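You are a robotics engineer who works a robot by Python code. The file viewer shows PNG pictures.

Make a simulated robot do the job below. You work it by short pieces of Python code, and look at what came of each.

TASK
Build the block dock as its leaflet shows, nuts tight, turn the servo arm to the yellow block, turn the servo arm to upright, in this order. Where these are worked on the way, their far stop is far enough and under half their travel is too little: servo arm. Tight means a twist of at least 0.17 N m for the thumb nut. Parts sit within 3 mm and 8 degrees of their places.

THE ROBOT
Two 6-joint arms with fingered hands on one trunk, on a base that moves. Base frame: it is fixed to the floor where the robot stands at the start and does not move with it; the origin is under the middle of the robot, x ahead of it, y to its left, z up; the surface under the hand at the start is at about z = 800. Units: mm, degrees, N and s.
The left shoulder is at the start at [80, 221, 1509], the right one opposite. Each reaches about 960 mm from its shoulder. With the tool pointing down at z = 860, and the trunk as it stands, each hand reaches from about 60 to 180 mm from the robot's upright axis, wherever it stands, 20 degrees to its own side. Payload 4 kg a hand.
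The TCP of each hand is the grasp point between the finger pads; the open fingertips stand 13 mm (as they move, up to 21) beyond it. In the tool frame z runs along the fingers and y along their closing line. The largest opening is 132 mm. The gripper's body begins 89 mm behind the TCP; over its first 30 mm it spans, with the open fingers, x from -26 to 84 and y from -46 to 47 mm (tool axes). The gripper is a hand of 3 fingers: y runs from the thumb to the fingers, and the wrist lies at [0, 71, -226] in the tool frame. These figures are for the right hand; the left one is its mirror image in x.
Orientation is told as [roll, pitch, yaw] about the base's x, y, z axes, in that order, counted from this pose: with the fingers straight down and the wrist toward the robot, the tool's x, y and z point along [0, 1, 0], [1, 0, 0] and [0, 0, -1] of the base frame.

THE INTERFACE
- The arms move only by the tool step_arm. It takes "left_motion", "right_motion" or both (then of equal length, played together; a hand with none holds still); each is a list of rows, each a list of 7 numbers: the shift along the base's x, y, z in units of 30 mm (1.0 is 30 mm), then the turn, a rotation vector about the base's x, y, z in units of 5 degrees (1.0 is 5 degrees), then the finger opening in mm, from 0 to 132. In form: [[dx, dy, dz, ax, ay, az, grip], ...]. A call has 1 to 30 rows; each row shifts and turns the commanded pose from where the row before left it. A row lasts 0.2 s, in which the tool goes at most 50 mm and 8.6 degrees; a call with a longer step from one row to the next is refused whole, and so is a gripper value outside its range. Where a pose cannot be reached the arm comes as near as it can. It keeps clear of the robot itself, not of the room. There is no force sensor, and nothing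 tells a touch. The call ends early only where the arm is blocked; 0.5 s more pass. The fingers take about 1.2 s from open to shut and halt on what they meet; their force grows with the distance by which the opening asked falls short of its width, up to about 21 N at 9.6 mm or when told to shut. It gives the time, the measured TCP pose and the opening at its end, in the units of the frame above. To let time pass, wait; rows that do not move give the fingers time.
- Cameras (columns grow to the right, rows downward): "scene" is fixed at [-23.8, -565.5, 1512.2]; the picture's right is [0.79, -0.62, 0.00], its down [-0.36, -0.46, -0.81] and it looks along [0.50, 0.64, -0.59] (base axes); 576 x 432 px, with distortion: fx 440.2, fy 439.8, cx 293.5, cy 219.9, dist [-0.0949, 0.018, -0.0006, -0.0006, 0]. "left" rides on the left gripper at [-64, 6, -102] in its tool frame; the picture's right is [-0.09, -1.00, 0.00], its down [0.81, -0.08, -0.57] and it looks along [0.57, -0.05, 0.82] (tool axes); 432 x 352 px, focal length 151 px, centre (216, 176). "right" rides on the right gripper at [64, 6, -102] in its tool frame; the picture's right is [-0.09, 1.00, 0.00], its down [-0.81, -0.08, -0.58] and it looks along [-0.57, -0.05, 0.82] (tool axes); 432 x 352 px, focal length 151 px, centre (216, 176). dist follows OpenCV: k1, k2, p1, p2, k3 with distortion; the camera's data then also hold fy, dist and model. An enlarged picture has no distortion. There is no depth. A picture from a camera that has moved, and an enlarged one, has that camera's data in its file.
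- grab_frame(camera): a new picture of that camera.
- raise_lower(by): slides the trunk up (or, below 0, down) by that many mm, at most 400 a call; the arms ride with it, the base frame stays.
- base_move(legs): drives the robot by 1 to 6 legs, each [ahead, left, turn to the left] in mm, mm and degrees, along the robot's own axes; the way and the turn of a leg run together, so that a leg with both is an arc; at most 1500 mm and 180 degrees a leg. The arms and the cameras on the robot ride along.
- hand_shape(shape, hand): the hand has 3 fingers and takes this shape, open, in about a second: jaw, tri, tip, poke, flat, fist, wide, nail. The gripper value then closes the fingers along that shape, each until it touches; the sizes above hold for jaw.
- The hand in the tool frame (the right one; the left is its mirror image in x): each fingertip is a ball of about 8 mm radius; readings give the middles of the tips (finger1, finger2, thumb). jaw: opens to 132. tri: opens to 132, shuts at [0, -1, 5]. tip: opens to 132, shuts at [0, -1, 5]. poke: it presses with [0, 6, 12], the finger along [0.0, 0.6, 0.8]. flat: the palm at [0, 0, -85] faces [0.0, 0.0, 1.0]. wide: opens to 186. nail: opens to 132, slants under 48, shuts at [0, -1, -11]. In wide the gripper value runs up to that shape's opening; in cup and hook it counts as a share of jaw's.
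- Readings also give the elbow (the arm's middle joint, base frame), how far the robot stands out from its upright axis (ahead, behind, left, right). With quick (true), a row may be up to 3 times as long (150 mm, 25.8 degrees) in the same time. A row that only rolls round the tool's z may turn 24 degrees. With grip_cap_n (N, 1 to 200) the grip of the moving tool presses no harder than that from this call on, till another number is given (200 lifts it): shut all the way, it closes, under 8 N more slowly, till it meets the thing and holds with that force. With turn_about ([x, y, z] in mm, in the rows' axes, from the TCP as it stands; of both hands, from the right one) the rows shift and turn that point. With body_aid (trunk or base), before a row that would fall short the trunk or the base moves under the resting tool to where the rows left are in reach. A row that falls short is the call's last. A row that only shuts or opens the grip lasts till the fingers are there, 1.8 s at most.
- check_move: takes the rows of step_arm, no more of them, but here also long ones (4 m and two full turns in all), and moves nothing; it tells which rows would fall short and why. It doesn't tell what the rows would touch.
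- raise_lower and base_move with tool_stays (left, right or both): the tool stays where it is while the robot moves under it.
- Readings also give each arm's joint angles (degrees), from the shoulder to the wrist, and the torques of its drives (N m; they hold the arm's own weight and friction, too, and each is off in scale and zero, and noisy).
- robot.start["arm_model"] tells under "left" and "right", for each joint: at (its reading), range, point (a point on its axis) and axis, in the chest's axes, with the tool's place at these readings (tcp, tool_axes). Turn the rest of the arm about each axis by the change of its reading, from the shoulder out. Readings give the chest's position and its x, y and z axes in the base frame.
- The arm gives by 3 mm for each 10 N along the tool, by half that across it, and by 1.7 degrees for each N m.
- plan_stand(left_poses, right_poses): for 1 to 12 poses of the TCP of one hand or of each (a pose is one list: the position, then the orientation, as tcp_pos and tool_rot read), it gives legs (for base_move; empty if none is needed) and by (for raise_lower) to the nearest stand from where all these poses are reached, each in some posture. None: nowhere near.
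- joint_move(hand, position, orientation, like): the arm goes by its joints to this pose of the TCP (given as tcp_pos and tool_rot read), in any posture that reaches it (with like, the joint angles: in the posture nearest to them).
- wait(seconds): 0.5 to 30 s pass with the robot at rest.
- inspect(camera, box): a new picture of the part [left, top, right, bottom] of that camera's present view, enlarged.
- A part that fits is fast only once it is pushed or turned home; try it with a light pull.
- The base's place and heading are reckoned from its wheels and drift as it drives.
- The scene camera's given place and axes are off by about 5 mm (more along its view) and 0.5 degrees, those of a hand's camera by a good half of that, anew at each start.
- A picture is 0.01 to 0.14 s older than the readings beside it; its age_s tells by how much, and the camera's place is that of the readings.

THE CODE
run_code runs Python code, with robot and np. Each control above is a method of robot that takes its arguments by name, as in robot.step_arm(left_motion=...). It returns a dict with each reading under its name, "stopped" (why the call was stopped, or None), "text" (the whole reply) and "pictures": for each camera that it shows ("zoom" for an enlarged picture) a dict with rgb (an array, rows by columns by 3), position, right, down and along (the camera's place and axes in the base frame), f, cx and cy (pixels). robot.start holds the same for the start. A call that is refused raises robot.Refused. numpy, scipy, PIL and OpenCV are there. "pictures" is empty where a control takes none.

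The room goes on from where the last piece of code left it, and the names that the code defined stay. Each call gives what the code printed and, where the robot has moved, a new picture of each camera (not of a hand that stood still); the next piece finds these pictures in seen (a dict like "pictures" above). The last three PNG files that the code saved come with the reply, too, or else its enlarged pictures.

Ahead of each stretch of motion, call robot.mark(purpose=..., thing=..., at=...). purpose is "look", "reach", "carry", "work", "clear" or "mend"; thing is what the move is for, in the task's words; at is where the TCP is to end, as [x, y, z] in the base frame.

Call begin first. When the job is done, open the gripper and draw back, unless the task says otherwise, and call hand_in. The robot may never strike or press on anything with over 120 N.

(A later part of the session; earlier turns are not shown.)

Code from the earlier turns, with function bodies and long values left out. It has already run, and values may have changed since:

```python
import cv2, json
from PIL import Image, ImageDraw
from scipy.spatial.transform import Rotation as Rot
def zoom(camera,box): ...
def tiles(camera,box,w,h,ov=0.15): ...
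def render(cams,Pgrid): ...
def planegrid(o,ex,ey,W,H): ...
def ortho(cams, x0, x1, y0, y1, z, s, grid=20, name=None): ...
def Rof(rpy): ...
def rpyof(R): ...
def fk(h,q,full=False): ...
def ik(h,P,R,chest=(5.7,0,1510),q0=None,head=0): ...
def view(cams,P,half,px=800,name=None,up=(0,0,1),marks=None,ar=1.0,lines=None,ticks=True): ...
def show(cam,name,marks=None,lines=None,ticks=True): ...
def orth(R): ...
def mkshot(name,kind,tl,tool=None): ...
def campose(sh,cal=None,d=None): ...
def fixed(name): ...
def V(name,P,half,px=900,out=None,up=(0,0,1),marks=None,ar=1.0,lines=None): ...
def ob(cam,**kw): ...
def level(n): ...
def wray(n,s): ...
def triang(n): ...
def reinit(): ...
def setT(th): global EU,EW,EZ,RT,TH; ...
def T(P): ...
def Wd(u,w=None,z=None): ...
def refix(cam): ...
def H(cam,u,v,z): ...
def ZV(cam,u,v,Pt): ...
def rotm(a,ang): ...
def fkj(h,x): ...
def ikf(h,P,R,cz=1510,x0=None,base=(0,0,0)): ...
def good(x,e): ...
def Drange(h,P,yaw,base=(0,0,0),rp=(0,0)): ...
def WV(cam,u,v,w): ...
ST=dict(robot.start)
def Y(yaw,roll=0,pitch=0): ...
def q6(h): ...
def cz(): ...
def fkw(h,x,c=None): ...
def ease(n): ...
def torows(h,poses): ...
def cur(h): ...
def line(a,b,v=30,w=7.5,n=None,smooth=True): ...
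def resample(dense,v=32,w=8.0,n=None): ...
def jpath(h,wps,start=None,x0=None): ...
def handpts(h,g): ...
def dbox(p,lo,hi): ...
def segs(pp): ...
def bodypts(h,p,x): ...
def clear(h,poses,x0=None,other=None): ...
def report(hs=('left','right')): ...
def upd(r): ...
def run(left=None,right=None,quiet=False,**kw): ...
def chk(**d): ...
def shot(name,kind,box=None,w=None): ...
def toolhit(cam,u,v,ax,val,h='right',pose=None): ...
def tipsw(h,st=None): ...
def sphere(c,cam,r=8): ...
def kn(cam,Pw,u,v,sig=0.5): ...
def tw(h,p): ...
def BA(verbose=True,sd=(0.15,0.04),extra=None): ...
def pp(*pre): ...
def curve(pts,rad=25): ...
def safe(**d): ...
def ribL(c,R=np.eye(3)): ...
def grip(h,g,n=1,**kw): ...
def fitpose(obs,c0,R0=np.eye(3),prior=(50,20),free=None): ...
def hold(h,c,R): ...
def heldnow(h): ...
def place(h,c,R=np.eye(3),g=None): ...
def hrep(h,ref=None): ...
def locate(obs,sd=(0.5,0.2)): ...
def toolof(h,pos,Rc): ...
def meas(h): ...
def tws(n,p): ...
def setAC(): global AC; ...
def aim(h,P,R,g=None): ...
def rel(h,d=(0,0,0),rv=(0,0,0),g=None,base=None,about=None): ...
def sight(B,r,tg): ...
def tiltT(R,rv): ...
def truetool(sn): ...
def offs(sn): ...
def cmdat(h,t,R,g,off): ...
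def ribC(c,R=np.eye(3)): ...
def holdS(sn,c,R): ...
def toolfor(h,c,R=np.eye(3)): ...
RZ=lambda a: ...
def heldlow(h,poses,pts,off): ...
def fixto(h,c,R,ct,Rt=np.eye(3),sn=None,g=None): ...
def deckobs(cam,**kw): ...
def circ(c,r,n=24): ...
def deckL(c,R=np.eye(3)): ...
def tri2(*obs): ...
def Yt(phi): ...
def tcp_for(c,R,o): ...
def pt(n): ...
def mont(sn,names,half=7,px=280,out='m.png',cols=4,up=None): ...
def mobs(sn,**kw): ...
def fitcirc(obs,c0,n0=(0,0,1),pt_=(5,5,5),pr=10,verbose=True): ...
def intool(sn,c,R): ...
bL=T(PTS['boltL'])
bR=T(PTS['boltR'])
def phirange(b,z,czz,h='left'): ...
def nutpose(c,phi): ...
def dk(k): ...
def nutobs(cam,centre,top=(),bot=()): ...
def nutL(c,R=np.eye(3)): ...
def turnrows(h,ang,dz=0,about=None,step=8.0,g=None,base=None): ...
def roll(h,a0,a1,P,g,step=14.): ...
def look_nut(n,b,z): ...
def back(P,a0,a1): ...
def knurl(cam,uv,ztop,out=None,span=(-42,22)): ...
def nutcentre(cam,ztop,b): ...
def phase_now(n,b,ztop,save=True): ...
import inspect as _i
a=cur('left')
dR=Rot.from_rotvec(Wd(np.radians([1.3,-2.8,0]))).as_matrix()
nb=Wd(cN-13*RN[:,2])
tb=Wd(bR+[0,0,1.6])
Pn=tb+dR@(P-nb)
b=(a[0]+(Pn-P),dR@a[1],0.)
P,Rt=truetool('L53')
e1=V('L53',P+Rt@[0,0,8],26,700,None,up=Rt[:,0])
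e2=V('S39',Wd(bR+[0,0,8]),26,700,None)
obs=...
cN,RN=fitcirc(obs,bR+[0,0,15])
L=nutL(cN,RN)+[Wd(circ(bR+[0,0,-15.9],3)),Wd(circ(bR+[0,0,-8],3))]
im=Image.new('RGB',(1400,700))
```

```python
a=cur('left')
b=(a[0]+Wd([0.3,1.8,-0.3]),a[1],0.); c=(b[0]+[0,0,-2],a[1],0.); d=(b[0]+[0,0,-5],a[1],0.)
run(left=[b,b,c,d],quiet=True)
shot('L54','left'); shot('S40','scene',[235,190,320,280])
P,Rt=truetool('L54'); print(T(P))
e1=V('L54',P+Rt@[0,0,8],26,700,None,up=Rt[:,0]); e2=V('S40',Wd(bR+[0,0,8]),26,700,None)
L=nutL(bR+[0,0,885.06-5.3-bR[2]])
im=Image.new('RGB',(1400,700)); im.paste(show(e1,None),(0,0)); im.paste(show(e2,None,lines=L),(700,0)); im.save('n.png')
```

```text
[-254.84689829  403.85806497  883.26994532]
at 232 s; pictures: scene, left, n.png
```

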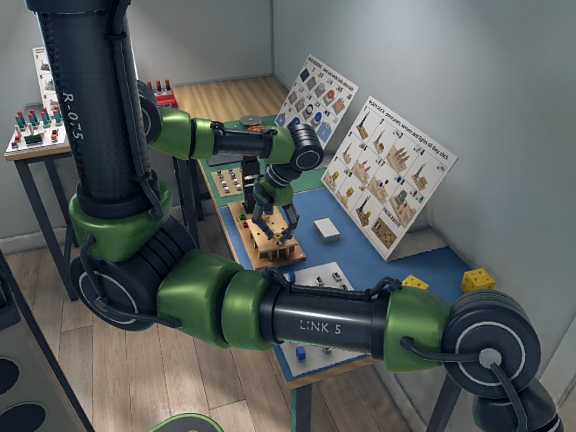

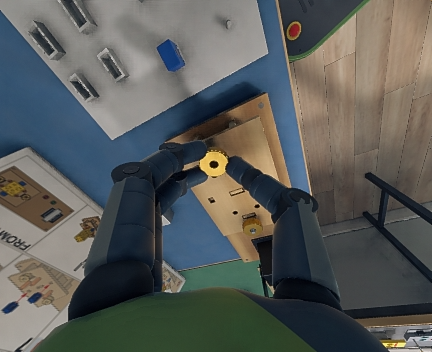

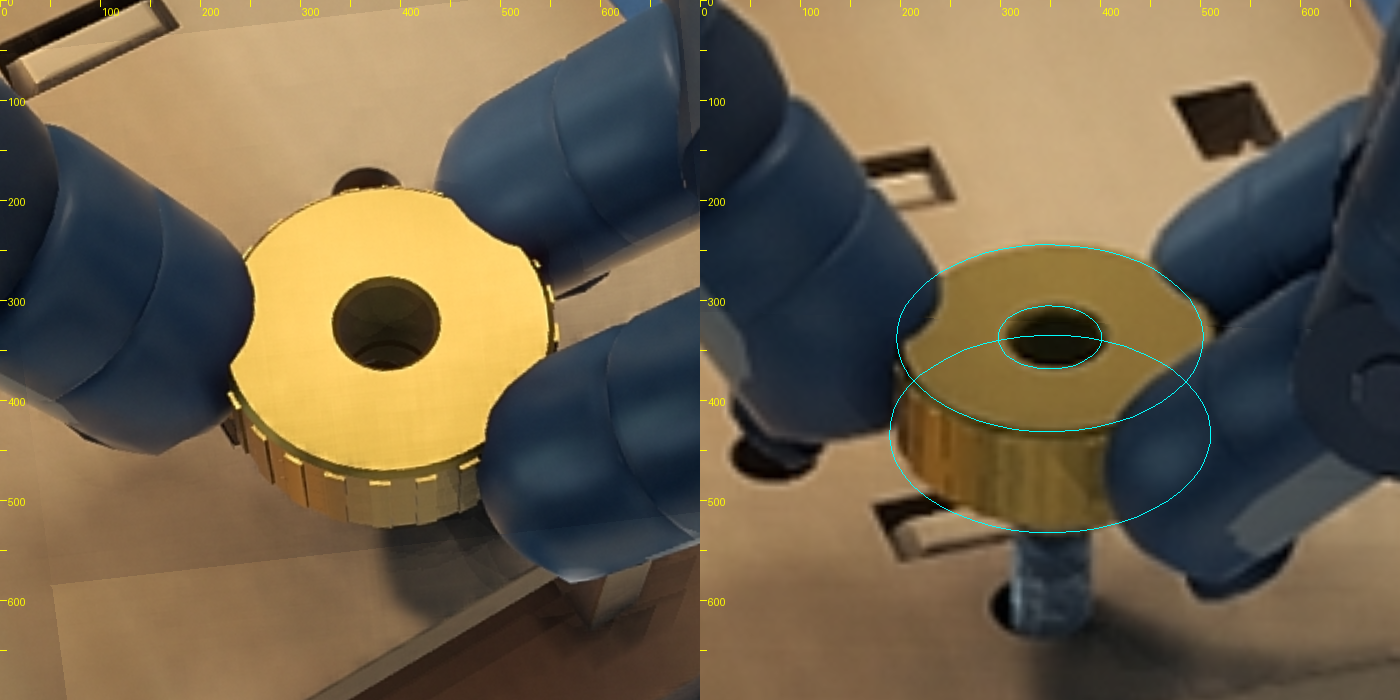

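```python
a=cur('left'); print(T(a[0]))
d1=(a[0]+Wd([0,-0.2,-4.5]),a[1],0.); d2=(a[0]+Wd([0,-0.3,-9.3]),a[1],0.)
C=d2[0]+a[1]@np.array([-0.9,2.96,2.77])
def turn_about(p,C,ang,dz,step=13.3):
    n=int(np.ceil(abs(ang)/step))+1; w=np.ones(n); w[0]=w[-1]=0.5; ts=np.cumsum(w)/w.sum(); out=[]
    for t in ts:
        Rz=Rot.from_euler('z',ang*t,degrees=True).as_matrix(); out.append((C+Rz@(p[0]-C)+[0,0,dz*t],Rz@p[1],p[2]))
    return out
path=[d1,d2]+turn_about(d2,C,-135,-0.4)
clear('left',path); print(safe(left=path))
print(phirange(bR,872,cz()))
```

```text
[-253.73701884  404.4119602   882.68111153]
left 14 rows {'servo': 126, 'leaf': 216, 'low': 859, 'arm': 274} end q [ -20.   -2.   81.  -16.  -43. -156.]  []
True
[[-170, 175]]
at 232 s; pictures: scene
```

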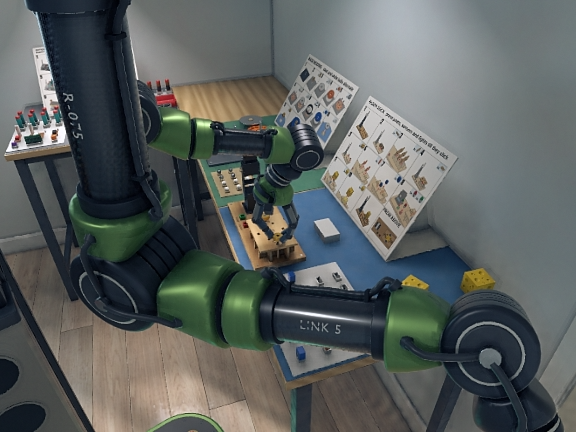

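```python
robot.mark(purpose='work',thing='second thumb nut',at=Wd(bR+[0,0,2]).round(0).tolist())
run(left=path,grip_cap_n=10)
e1,e2=look_nut(55,bR,0.5)
PbR=Wd(bR+[0,0,3.5]-np.array([0.3,-1.3,-0.3]))
for a1 in (20,60,100,140,165):
    pp_=roll('left',-165,a1,PbR,40,step=10); xs=clear('left',pp_); print(np.abs(np.array(xs)).max(0).round(0))
```

```text
left T [-251.15  410.22  874.43] err [0.05 0.71 1.44] [ 0.03  0.45 -0.6 ] rot [-2.0, -2.5, 175.4] gap 15.8 cz 1584.3 t 234.9
left 20 rows {'servo': 126, 'leaf': 202, 'low': 860, 'arm': 269} end q [ -14.   19.   53.   10. -111.   15.]  []
[ 27.  20.  82.  41. 112. 148.]
left 24 rows {'servo': 98, 'leaf': 202, 'low': 860, 'arm': 269} end q [  -9.   14.   61.   30. -101.   49.]  []
[ 27.  20.  82.  41. 112. 148.]
left 28 rows {'servo': 89, 'leaf': 202, 'low': 860, 'arm': 269} end q [ -7.   6.  71.  40. -81.  80.]  []
[ 27.  19.  82.  41. 112. 148.]
left 32 rows {'servo': 89, 'leaf': 202, 'low': 860, 'arm': 269} end q [ -9.  -2.  80.  37. -56. 115.]  []
[ 27.  19.  82.  41. 112. 148.]
left 34 rows {'servo': 88, 'leaf': 203, 'low': 860, 'arm': 269} end q [-13.  -4.  82.  20. -42. 148.]  []
[ 27.  20.  82.  41. 112. 148.]
at 235 s; pictures: scene, left, n.png
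```

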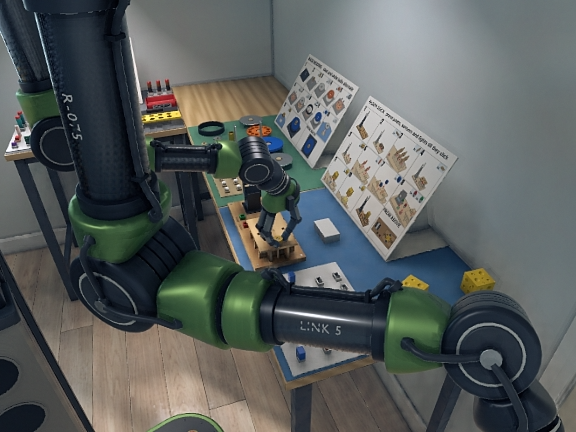

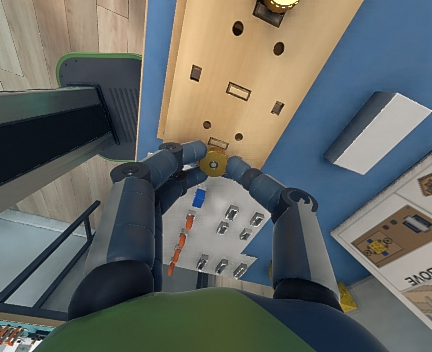

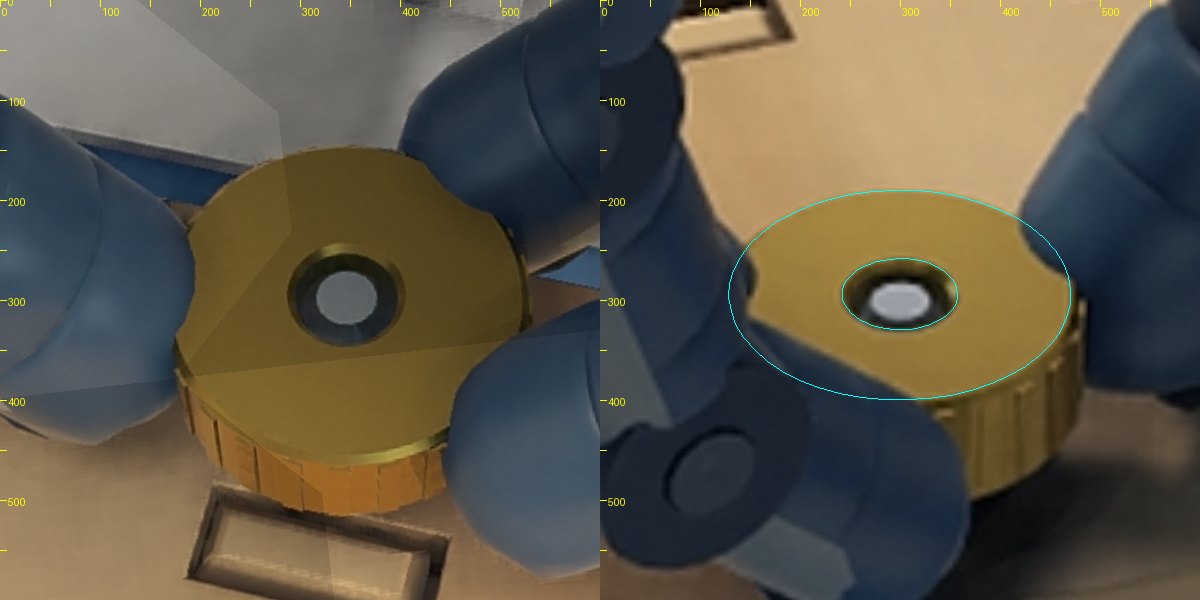

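```python
a=cur('left'); offR=np.array([0.5,-0.8,0.3]); zt=bR[2]+0.5
PbR=Wd(np.array([bR[0],bR[1],zt+3.5])-offR)
A0,A1=147,-165
bk=roll('left',A1,A0,PbR,40,step=14.5)
# blend out the tilt and the offset over the first rows
for i in range(4):
    f=(i+1)/4; P_,R_,g_=bk[i]; Rtilt=Rot.from_matrix(Yt(A1).T@a[1]).as_rotvec()
    bk[i]=(a[0]+(PbR-a[0])*f,R_@Rot.from_rotvec(Rtilt*(1-f)).as_matrix(),40.)
path=[(a[0],a[1],40.)]+bk
print(safe(left=path))
for p,q in zip(path[:6],path[1:7]): print(np.degrees(Rot.from_matrix(q[1]@p[1].T).magnitude()).round(1),end=' ')
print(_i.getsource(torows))
```

```text
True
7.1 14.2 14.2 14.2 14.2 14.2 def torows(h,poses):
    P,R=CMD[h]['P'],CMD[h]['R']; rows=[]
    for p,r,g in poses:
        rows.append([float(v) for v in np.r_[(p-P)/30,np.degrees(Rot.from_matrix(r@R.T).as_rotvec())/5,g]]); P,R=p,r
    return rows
at 235 s; pictures: scene
```

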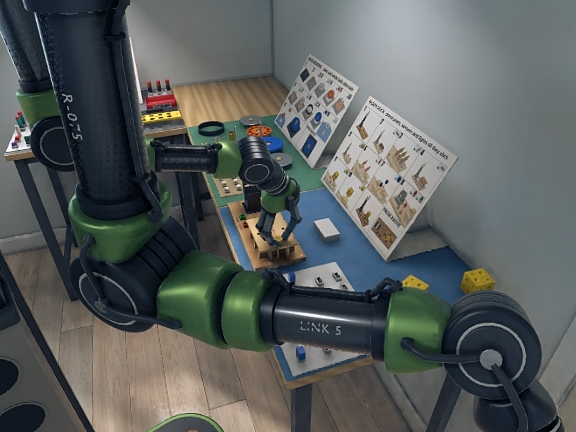

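```python
path=[(a[0],a[1],40.)]+line((a[0],a[1],40.),(PbR,Yt(A1+14),40.),n=2,smooth=False)
n=21; w=np.ones(n); w[-1]=0.5; ts=np.cumsum(w)/w.sum()
path+=[(PbR.copy(),Yt(A1+14+(A0-A1-14)*t),40.) for t in ts]
run(left=path)
e1,e2=look_nut(56,bR,0.5)
P,Rt=truetool('L56'); print('nut in tool by reading',(Rt.T@(Wd(bR)-P)).round(1))
```

```text
left T [-252.27  406.77  875.9 ] err [-1.15  0.71  1.63] [ 0.09  0.12 -0.5 ] rot [-0.2, 0.0, 127.5] gap 41.3 cz 1585.0 t 241.4
nut in tool by reading [2.2 0.4 5.3]
at 241 s; pictures: scene, left, n.png
```

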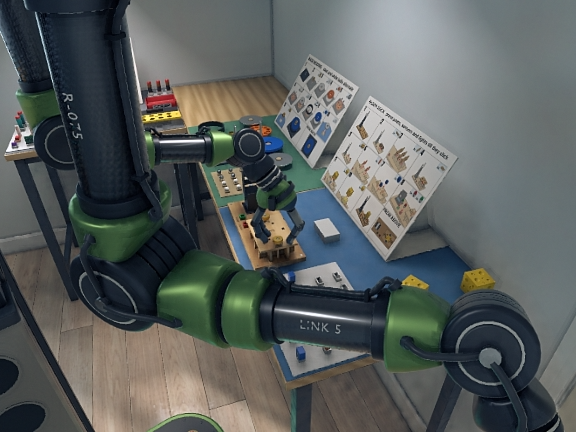

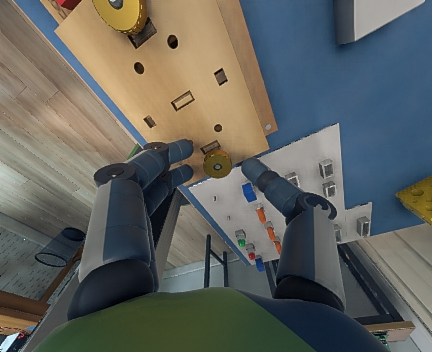

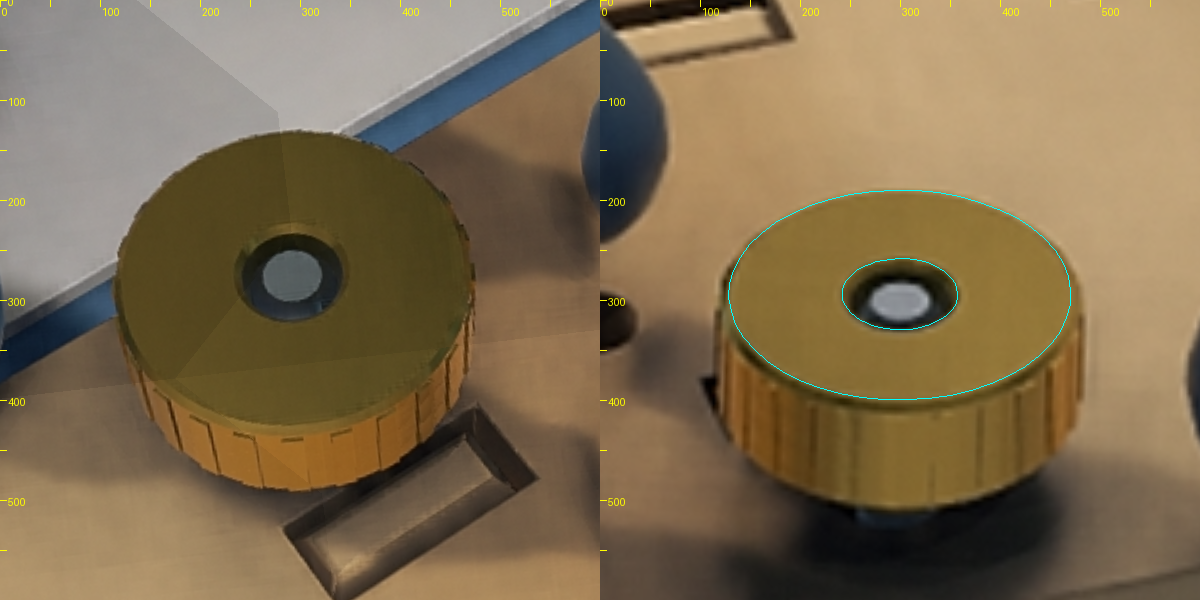

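```python
PbR=Wd(np.array([bR[0],bR[1],zt+3.5])-np.array([-0.3,0.3,0.8]))
def stroke(a0,a1,dz):
    global PbR
    P0=PbR.copy(); rr=roll('left',a0,a1,P0,0,step=13.3)
    PbR=P0+[0,0,dz]
    return [(P0,Yt(a0),40.),(P0,Yt(a0),0.)]+rr
rows=stroke(A0,A1,-0.86); print(len(rows))
run(left=rows,grip_cap_n=10)
e1,e2=look_nut(57,bR,0.5-0.87); print(ST['left_fingertips'])
```

```text
27
left T [-250.58  405.53  873.76] err [-0.26  0.58 -0.01] [-0.31  0.17 -0.72] rot [-0.2, -0.3, 175.3] gap 17.1 cz 1584.0 t 248.3
[[-11.5, 12.1, 4.3], [11.6, 11.2, 4.0], [0.4, -20.8, 4.3]]
at 248 s; pictures: scene, left, n.png
```

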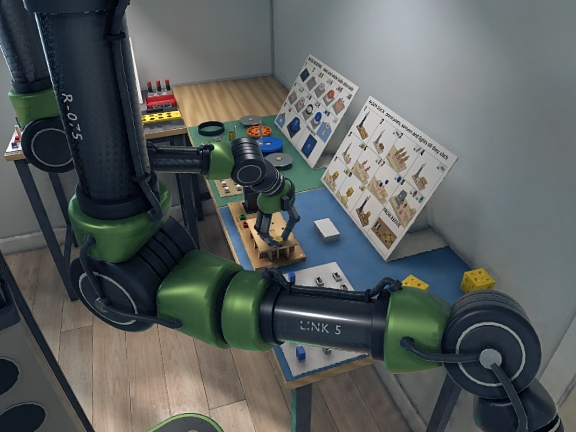

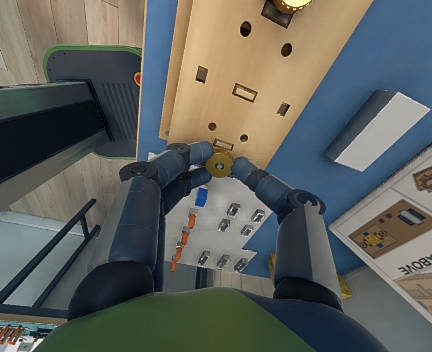

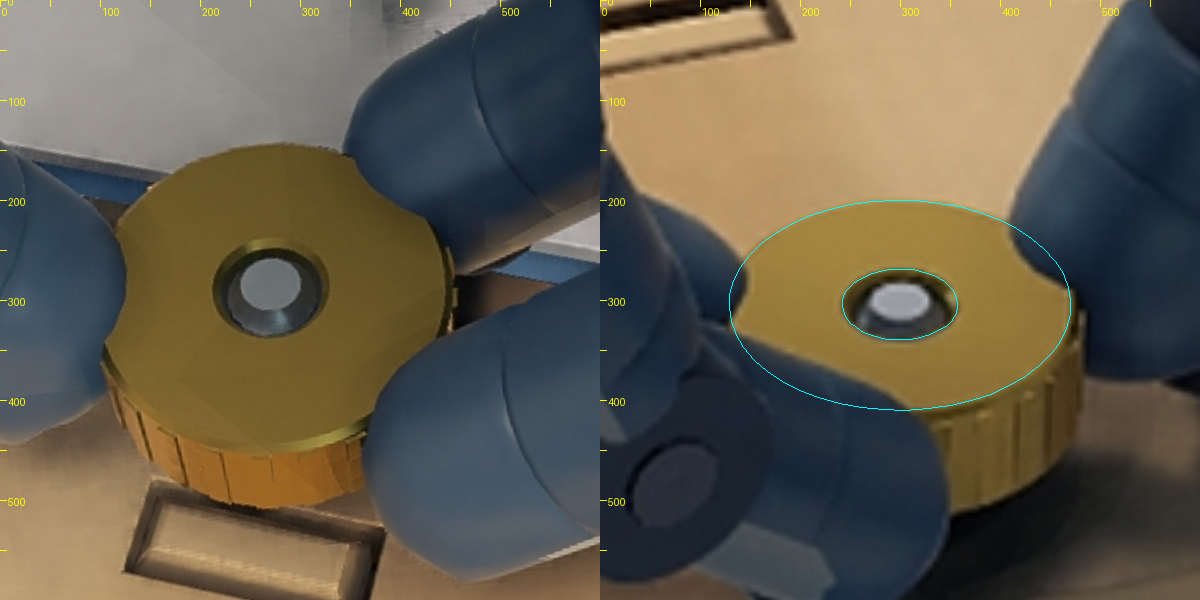

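```python
for k in range(2):
    a=cur('left')
    run(left=[(a[0],a[1],40.)]+[(PbR.copy(),p[1],40.) for p in roll('left',A1,A0,PbR,40,step=14.5)],quiet=True)
    rows=stroke(A0,A1,-0.86)[1:]
    run(left=rows,grip_cap_n=10)
e1,e2=look_nut(58,bR,0.5-0.867*3); print(ST['left_fingertips'],ST['left_joint torques'])
```

```text
left T [-249.69  405.06  870.8 ] err [ 0.63  0.1  -2.11] [-0.18  0.28 -0.12] rot [-0.3, -0.1, 175.8] gap 18.7 cz 1582.8 t 261.4
left T [-251.24  404.53  871.11] err [-0.92 -0.42 -0.94] [-0.55  0.71 -0.59] rot [-0.8, -0.4, 175.5] gap 14.7 cz 1584.8 t 274.7
[[-12.3, 11.3, 5.8], [12.4, 11.2, 5.4], [-0.1, -20.1, 3.5]] [1.56, 7.65, 0.72, 8.33, -0.84, 0.47, -0.6]
at 275 s; pictures: scene, n.png
```

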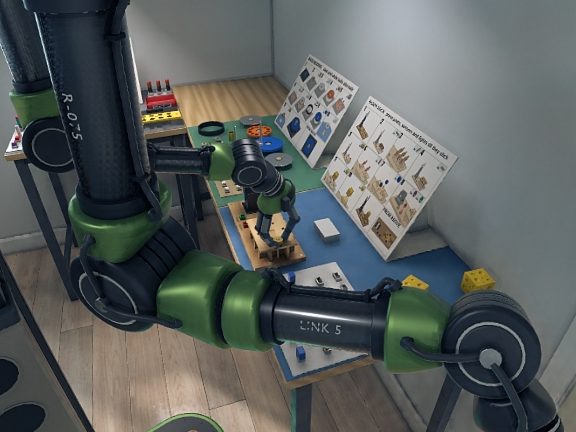

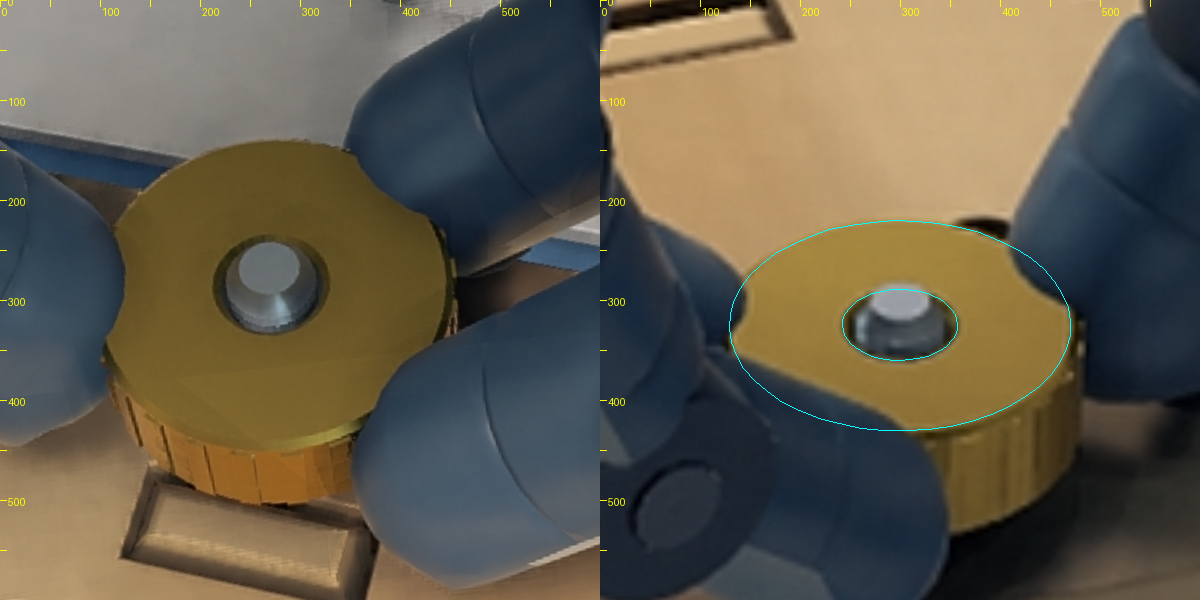

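```python
PbR[2]=871.8
a=cur('left')
run(left=[(a[0],a[1],40.)]+[(PbR.copy(),p[1],40.) for p in roll('left',A1,A0,PbR,40,step=14.5)],quiet=True)
rows=stroke(A0,A1,0)[1:]
run(left=rows,grip_cap_n=10)
e1,e2=look_nut(59,bR,0.5-0.867*4); print(ST['left_fingertips'],ST['left_joint torques'])
```

```text
left T [-250.88  407.34  871.4 ] err [-0.56  2.38 -0.4 ] [-0.44  0.19 -0.62] rot [-0.4, -0.3, 175.5] gap 17.0 cz 1583.7 t 287.8
[[-12.5, 12.5, 5.3], [12.0, 12.0, 3.4], [-0.4, -19.5, 3.6]] [1.67, 7.21, 0.32, 7.79, -1.06, 0.26, -0.71]
at 288 s; pictures: scene, n.png
```

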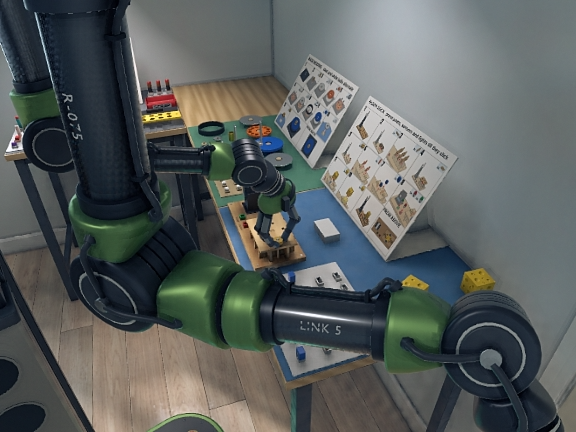

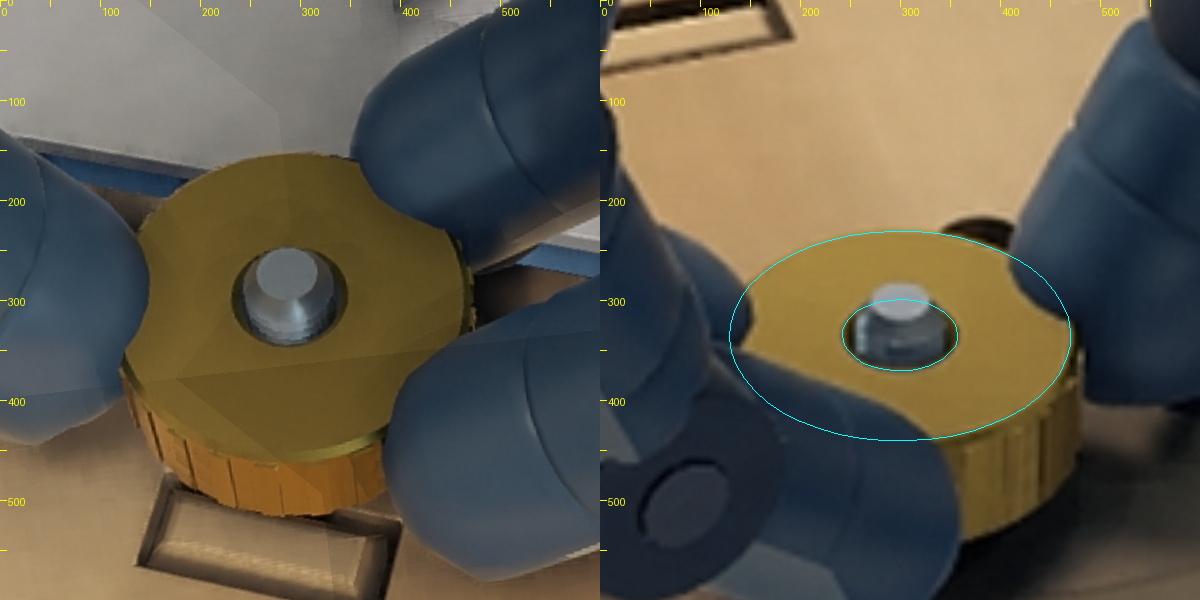

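```python
a=cur('left')
run(left=[(a[0],a[1],40.)]+[(PbR.copy(),p[1],40.) for p in roll('left',A1,-20,PbR,40,step=14.5)],quiet=True)
run(left=[(PbR,Yt(-20),0.),(PbR,Yt(-20),0.)],grip_cap_n=21,quiet=True)
def unroll(n,uv=None):
    shot('L%d'%n,'left',[170,115,265,205]); P,Rt=truetool('L%d'%n); e=V('L%d'%n,P+Rt@[0,0,4],20,600,None,up=Rt[:,0])
    im=e['rgb'].astype(int); yel=((im[...,0]-im[...,2])>25).astype(np.uint8)
    m=(1-yel)[215:400,215:385].astype(np.uint8); m=cv2.morphologyEx(m,cv2.MORPH_OPEN,np.ones((7,7),np.uint8))
    nl,lab,st,cen=cv2.connectedComponentsWithStats(m); k=1+np.argmax(st[1:,4]); x,y,w_,h_=st[k,:4]
    uvn=(215+x+w_/2, 215+y+h_-47); zt=P[2]-3.8; c=H(e,*uvn,zt)
    cp=T(fixed(e['shot'])[0]['position']); a0=np.degrees(np.arctan2(cp[1]-c[1],cp[0]-c[0])); s0=np.floor((a0-50)/15)*15
    ang=np.radians(np.arange(s0,s0+90,0.1)); zs=np.arange(1.0,-9.5,-0.06)
    G=np.stack([c[0]+12.15*np.cos(ang)[None]+0*zs[:,None],c[1]+12.15*np.sin(ang)[None]+0*zs[:,None],zt+zs[:,None]+0*ang[None]],-1)@RT.T
    k=render(fixed(e['shot']),G).astype(float); k=np.clip(k*150/np.median(k[...,0]),0,255).astype(np.uint8).copy(); k[:10,::150]=(0,255,255)
    print('nut px',np.round(uvn),'yaw',round(rpyof(Rt)[2],1),ST['left_fingertips'],ST['left_joint torques'][-3:]); return e,k
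e,k0=unroll(60)
run(left=roll('left',-20,-80,PbR,0,step=9),grip_cap_n=21,quiet=True)
e,k1=unroll(61); show(e,'p.png'); KS=[k0,k1]; Image.fromarray(np.vstack(KS)).save('k.png')
```

```text
nut px [311. 281.] yaw -39.6 [[-11.8, 14.3, 5.0], [11.5, 14.0, 5.1], [0.0, -17.5, 3.2]] [-0.26, -0.68, -0.4]
nut px [306. 273.] yaw -99.5 [[-12.1, 12.9, 4.7], [12.2, 14.1, 3.2], [0.0, -17.5, 3.2]] [-0.53, -0.08, -0.44]
at 296 s; pictures: scene, left, p.png, k.png
```

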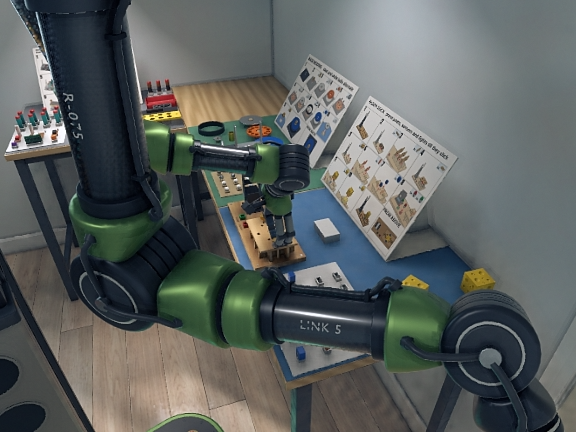

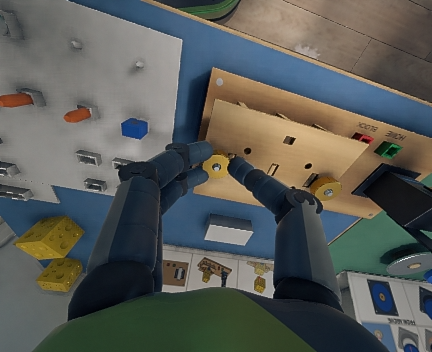

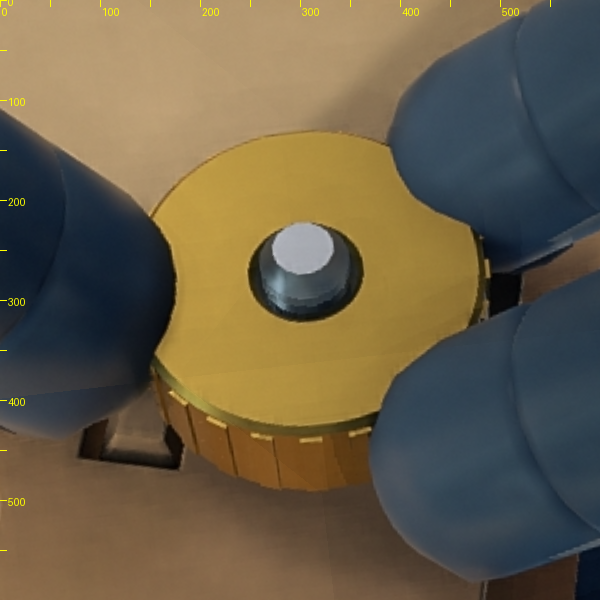

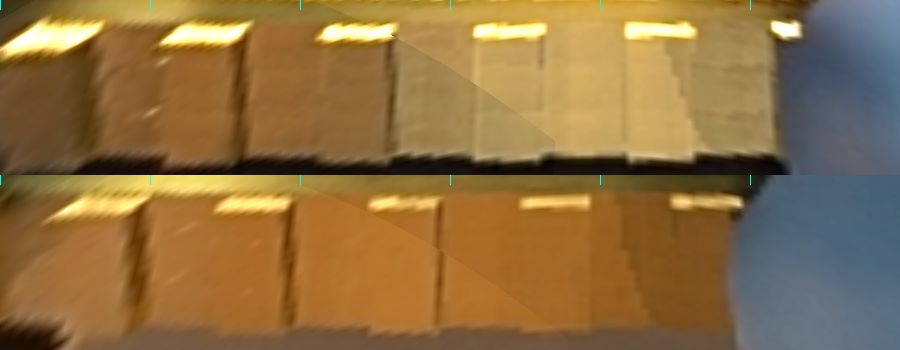

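```python
run(left=roll('left',-80,-110,PbR,0,step=8),grip_cap_n=21,quiet=True)
e,k=unroll(62); show(e,'p.png'); KS.append(k); Image.fromarray(np.vstack(KS)).save('k.png')
```

```text
nut px [300. 273.] yaw -129.4 [[-12.4, 12.6, 3.7], [12.2, 14.1, 3.2], [0.0, -17.5, 3.2]] [-0.01, 0.18, -0.33]
at 298 s; pictures: scene, left, p.png, k.png
```

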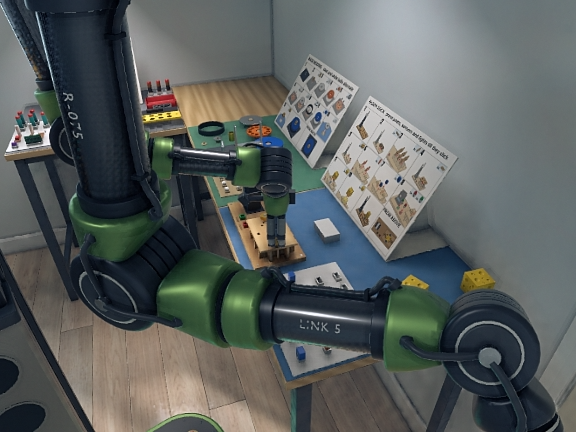

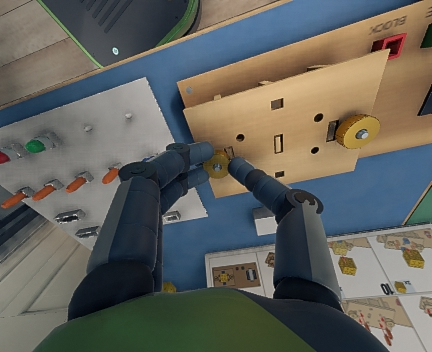

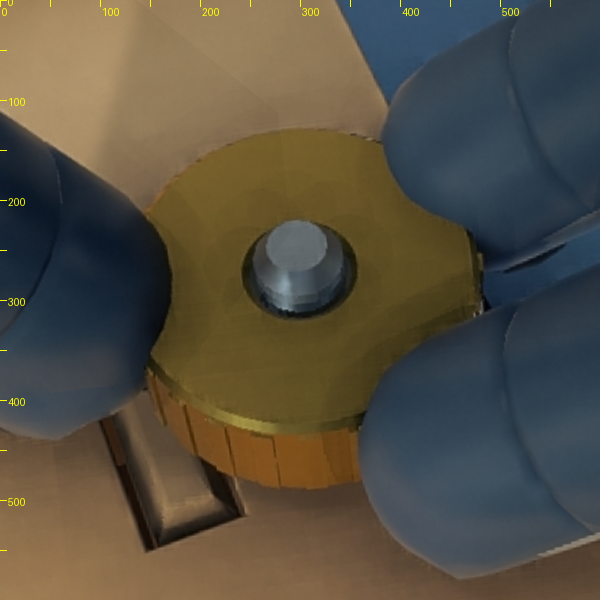

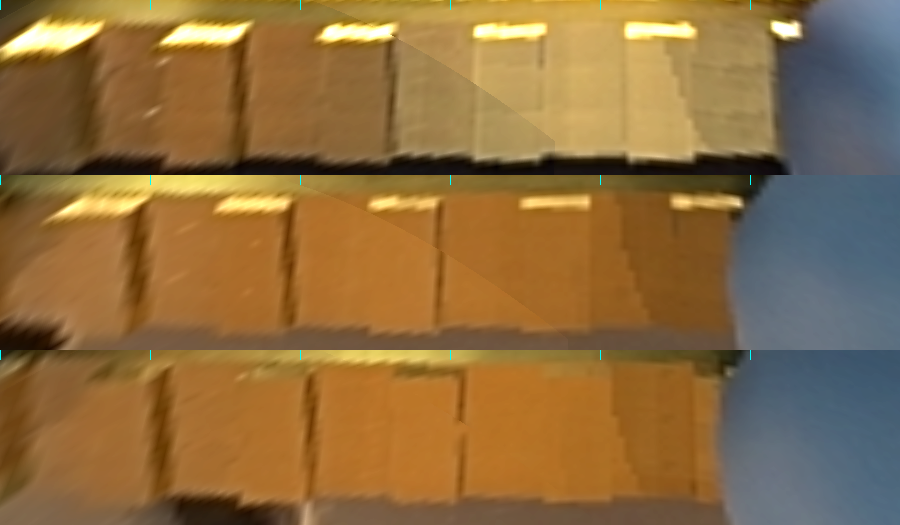

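```python
run(left=roll('left',-110,-167,PbR,0,step=9),grip_cap_n=21,quiet=True)
e,k=unroll(63); show(e,'p.png'); KS.append(k); Image.fromarray(np.vstack(KS[-2:])).save('k.png')
e1,e2=look_nut(64,bR,-3.37)
```

```text
nut px [300. 275.] yaw 173.5 [[-12.4, 12.6, 3.7], [12.3, 12.4, 4.4], [0.0, -17.5, 3.2]] [0.15, 0.37, -0.42]
at 300 s; pictures: scene, left, p.png, k.png, n.png
```

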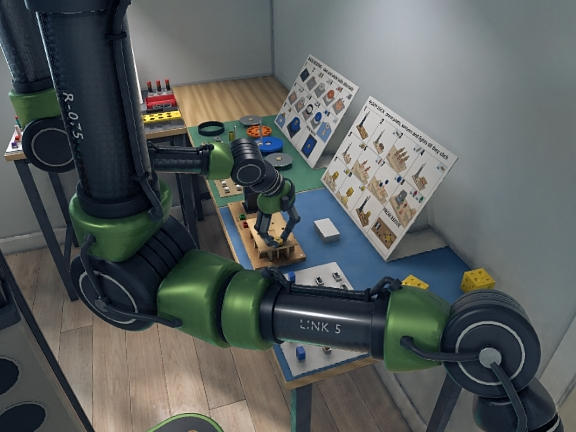

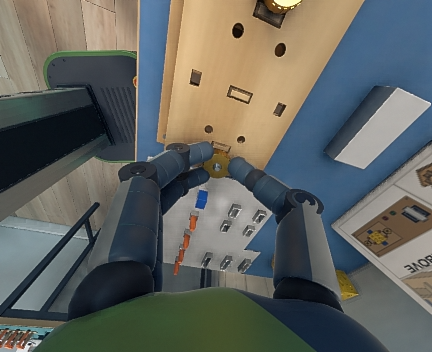

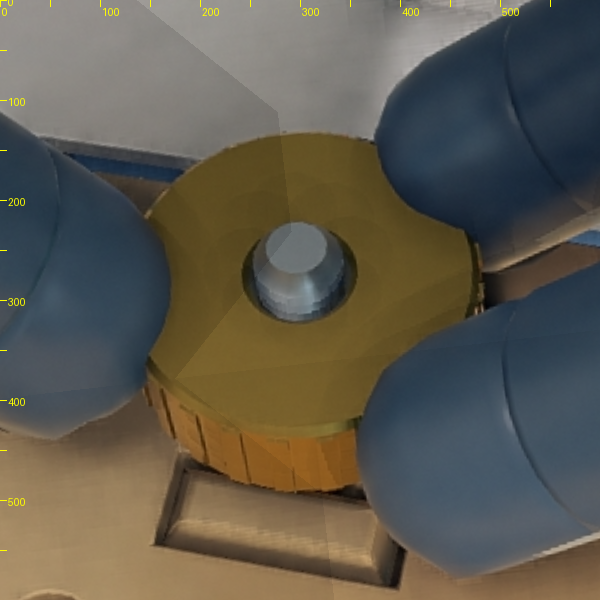

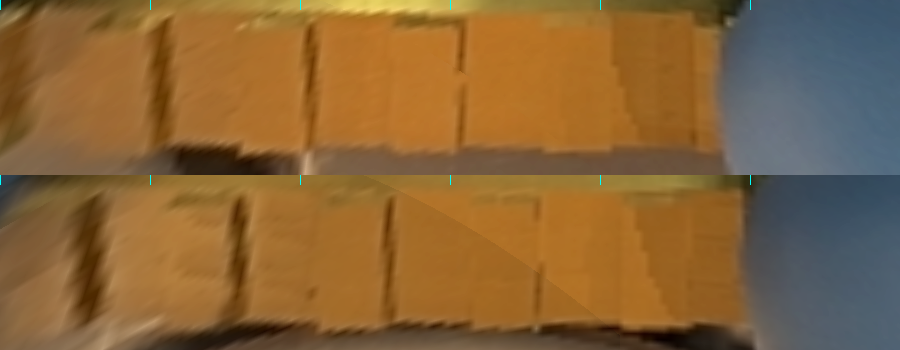

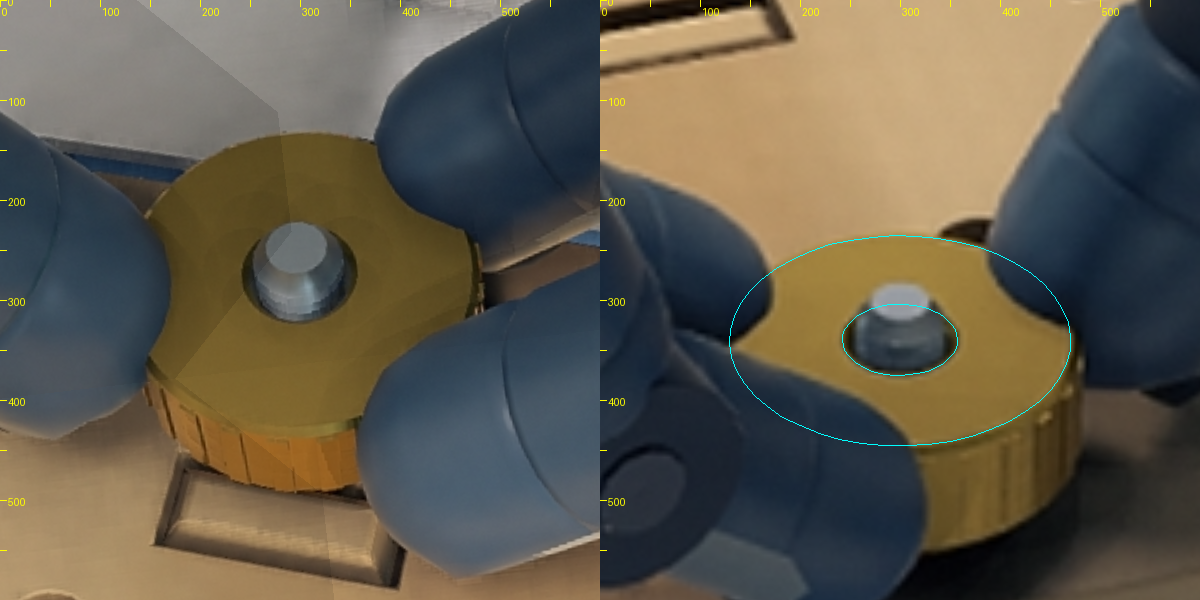

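```python
shot('S41','scene',[235,195,299,243],w=64)
eL=V('S41',Wd(bL),20,700,None)
im=Image.new('RGB',(1400,700)); im.paste(show(eL,None,lines=nutL(bL+[0,0,-3.3])+[Wd(circ(bL,2))]),(0,0))
eR=V('S164',Wd(bR),20,700,None); im.paste(show(eR,None,lines=nutL(bR+[0,0,-3.37])+[Wd(circ(bR,2))]),(700,0)); im.save('n.png')
```

```text
at 300 s; pictures: n.png
```

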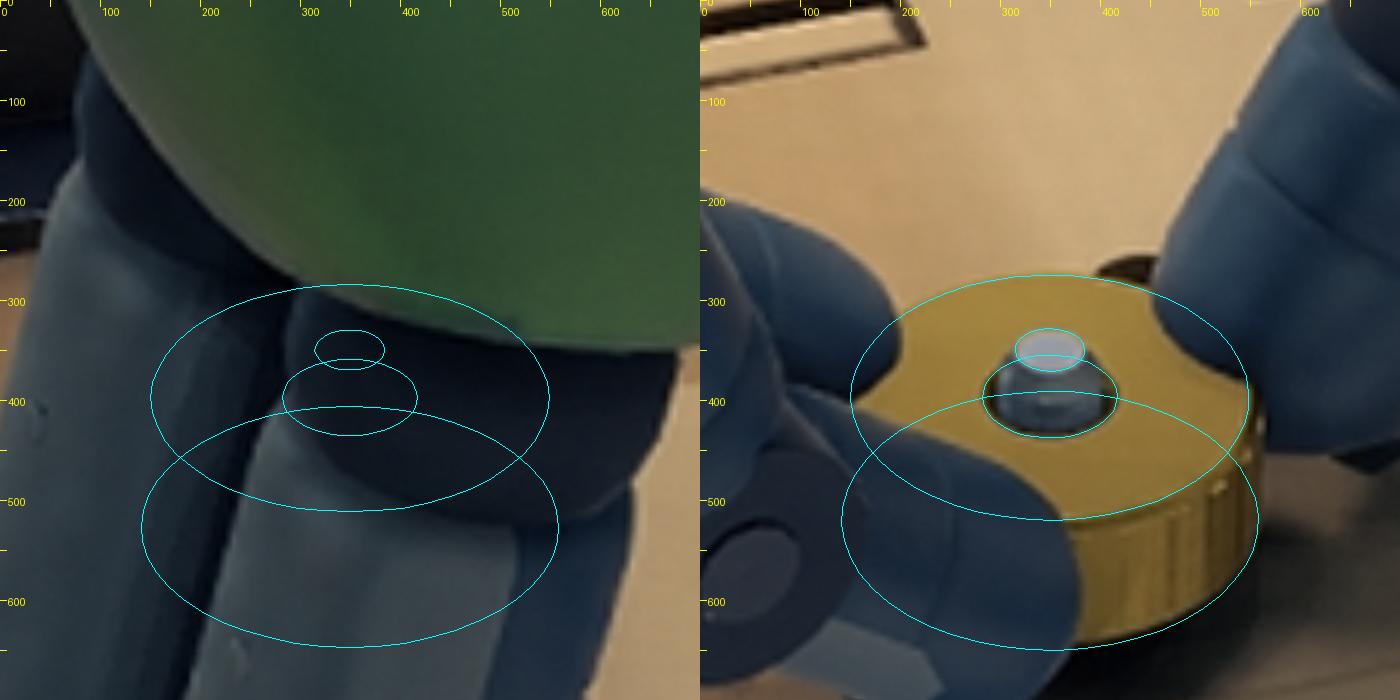

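```python
eL=V('S38',Wd(bL),20,700,None); e2=V('L52',Wd(bL),20,700,None)
L=nutL(bL+[0,0,-3.3])+[Wd(circ(bL,2))]
im=Image.new('RGB',(1400,700)); im.paste(show(eL,None,lines=L),(0,0)); im.paste(show(e2,None,lines=L),(700,0)); im.save('n.png')
```

```text
at 300 s; pictures: n.png
```

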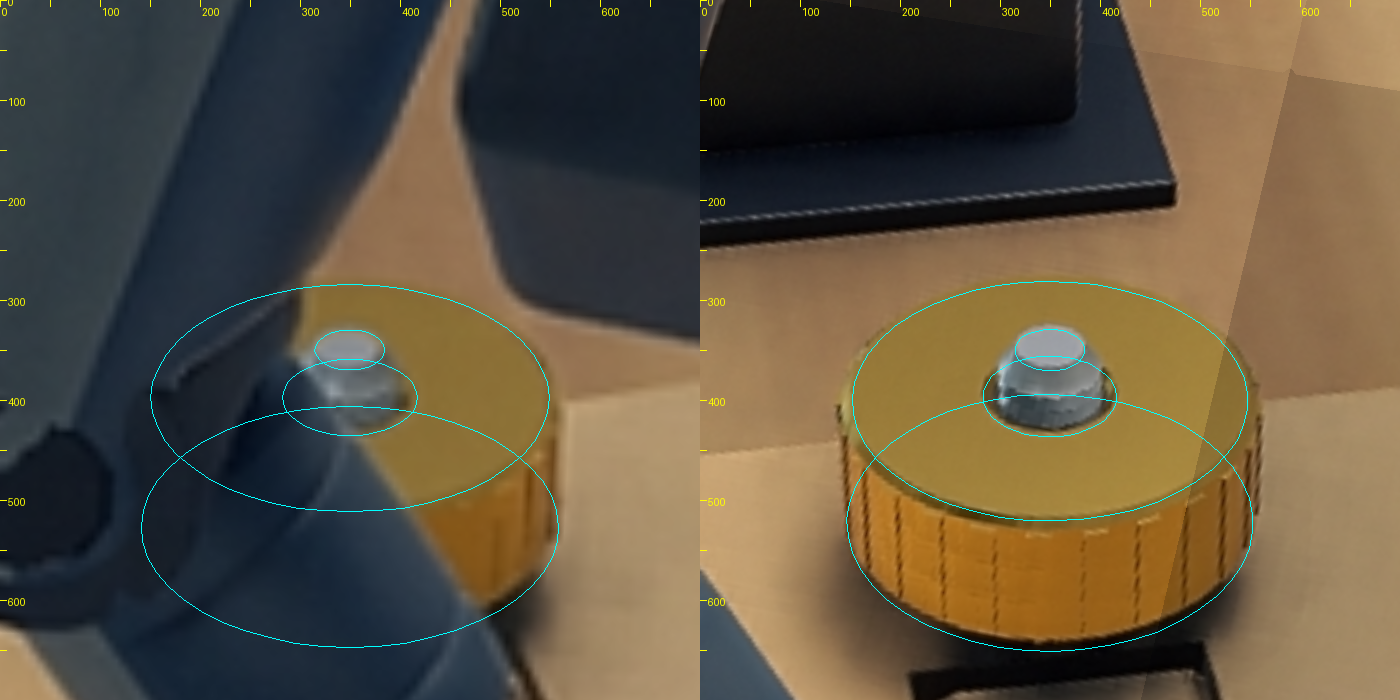

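```python
a=cur('left'); PbR[2]=871.6
run(left=[(a[0],a[1],40.)]+[(PbR.copy(),p[1],40.) for p in roll('left',-167,-20,PbR,40,step=14.5)],quiet=True)
run(left=[(PbR,Yt(-20),0.),(PbR,Yt(-20),0.)],grip_cap_n=21,quiet=True)
e,k0=unroll(65)
run(left=roll('left',-20,-65,PbR,0,step=9),grip_cap_n=21,quiet=True)
e,k1=unroll(66); show(e,'p.png'); KS=[k0,k1]; Image.fromarray(np.vstack(KS)).save('k.png')
```

```text
nut px [314. 272.] yaw -39.5 [[-11.7, 12.4, 4.8], [12.1, 14.2, 4.7], [0.4, -16.1, 3.4]] [-0.31, 0.03, -0.4]
nut px [312. 307.] yaw -84.0 [[-12.6, 14.9, 5.0], [11.5, 10.7, 4.3], [0.4, -16.1, 3.4]] [0.17, -0.92, -0.88]
at 307 s; pictures: scene, left, p.png, k.png
```

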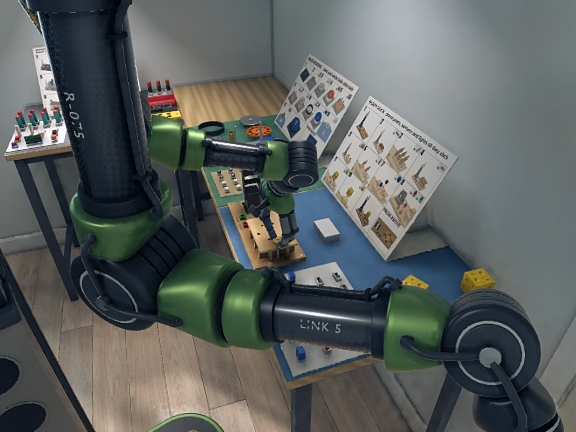

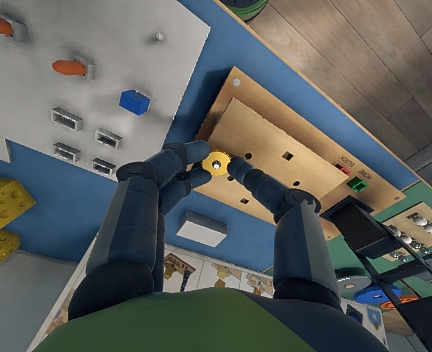

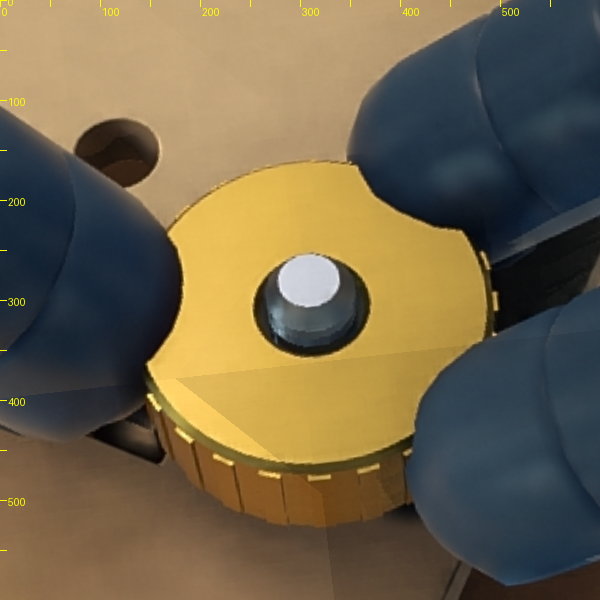

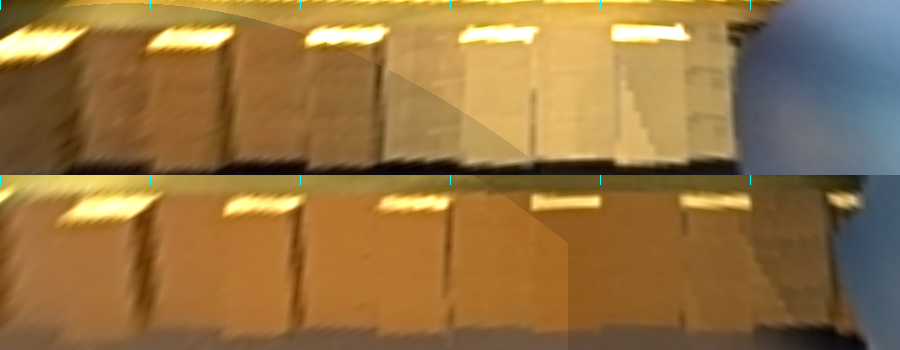

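```python
run(left=roll('left',-65,-79,PbR,0,step=7),grip_cap_n=21,quiet=True)
e,k=unroll(67); show(e,'p.png'); KS.append(k); Image.fromarray(np.vstack(KS[-2:])).save('k.png')
```

```text
nut px [311. 331.] yaw -98.1 [[-12.6, 15.9, 6.1], [12.6, 9.9, 3.7], [0.2, -16.2, 4.1]] [0.16, -1.73, -1.05]
at 309 s; pictures: scene, left, p.png, k.png
```

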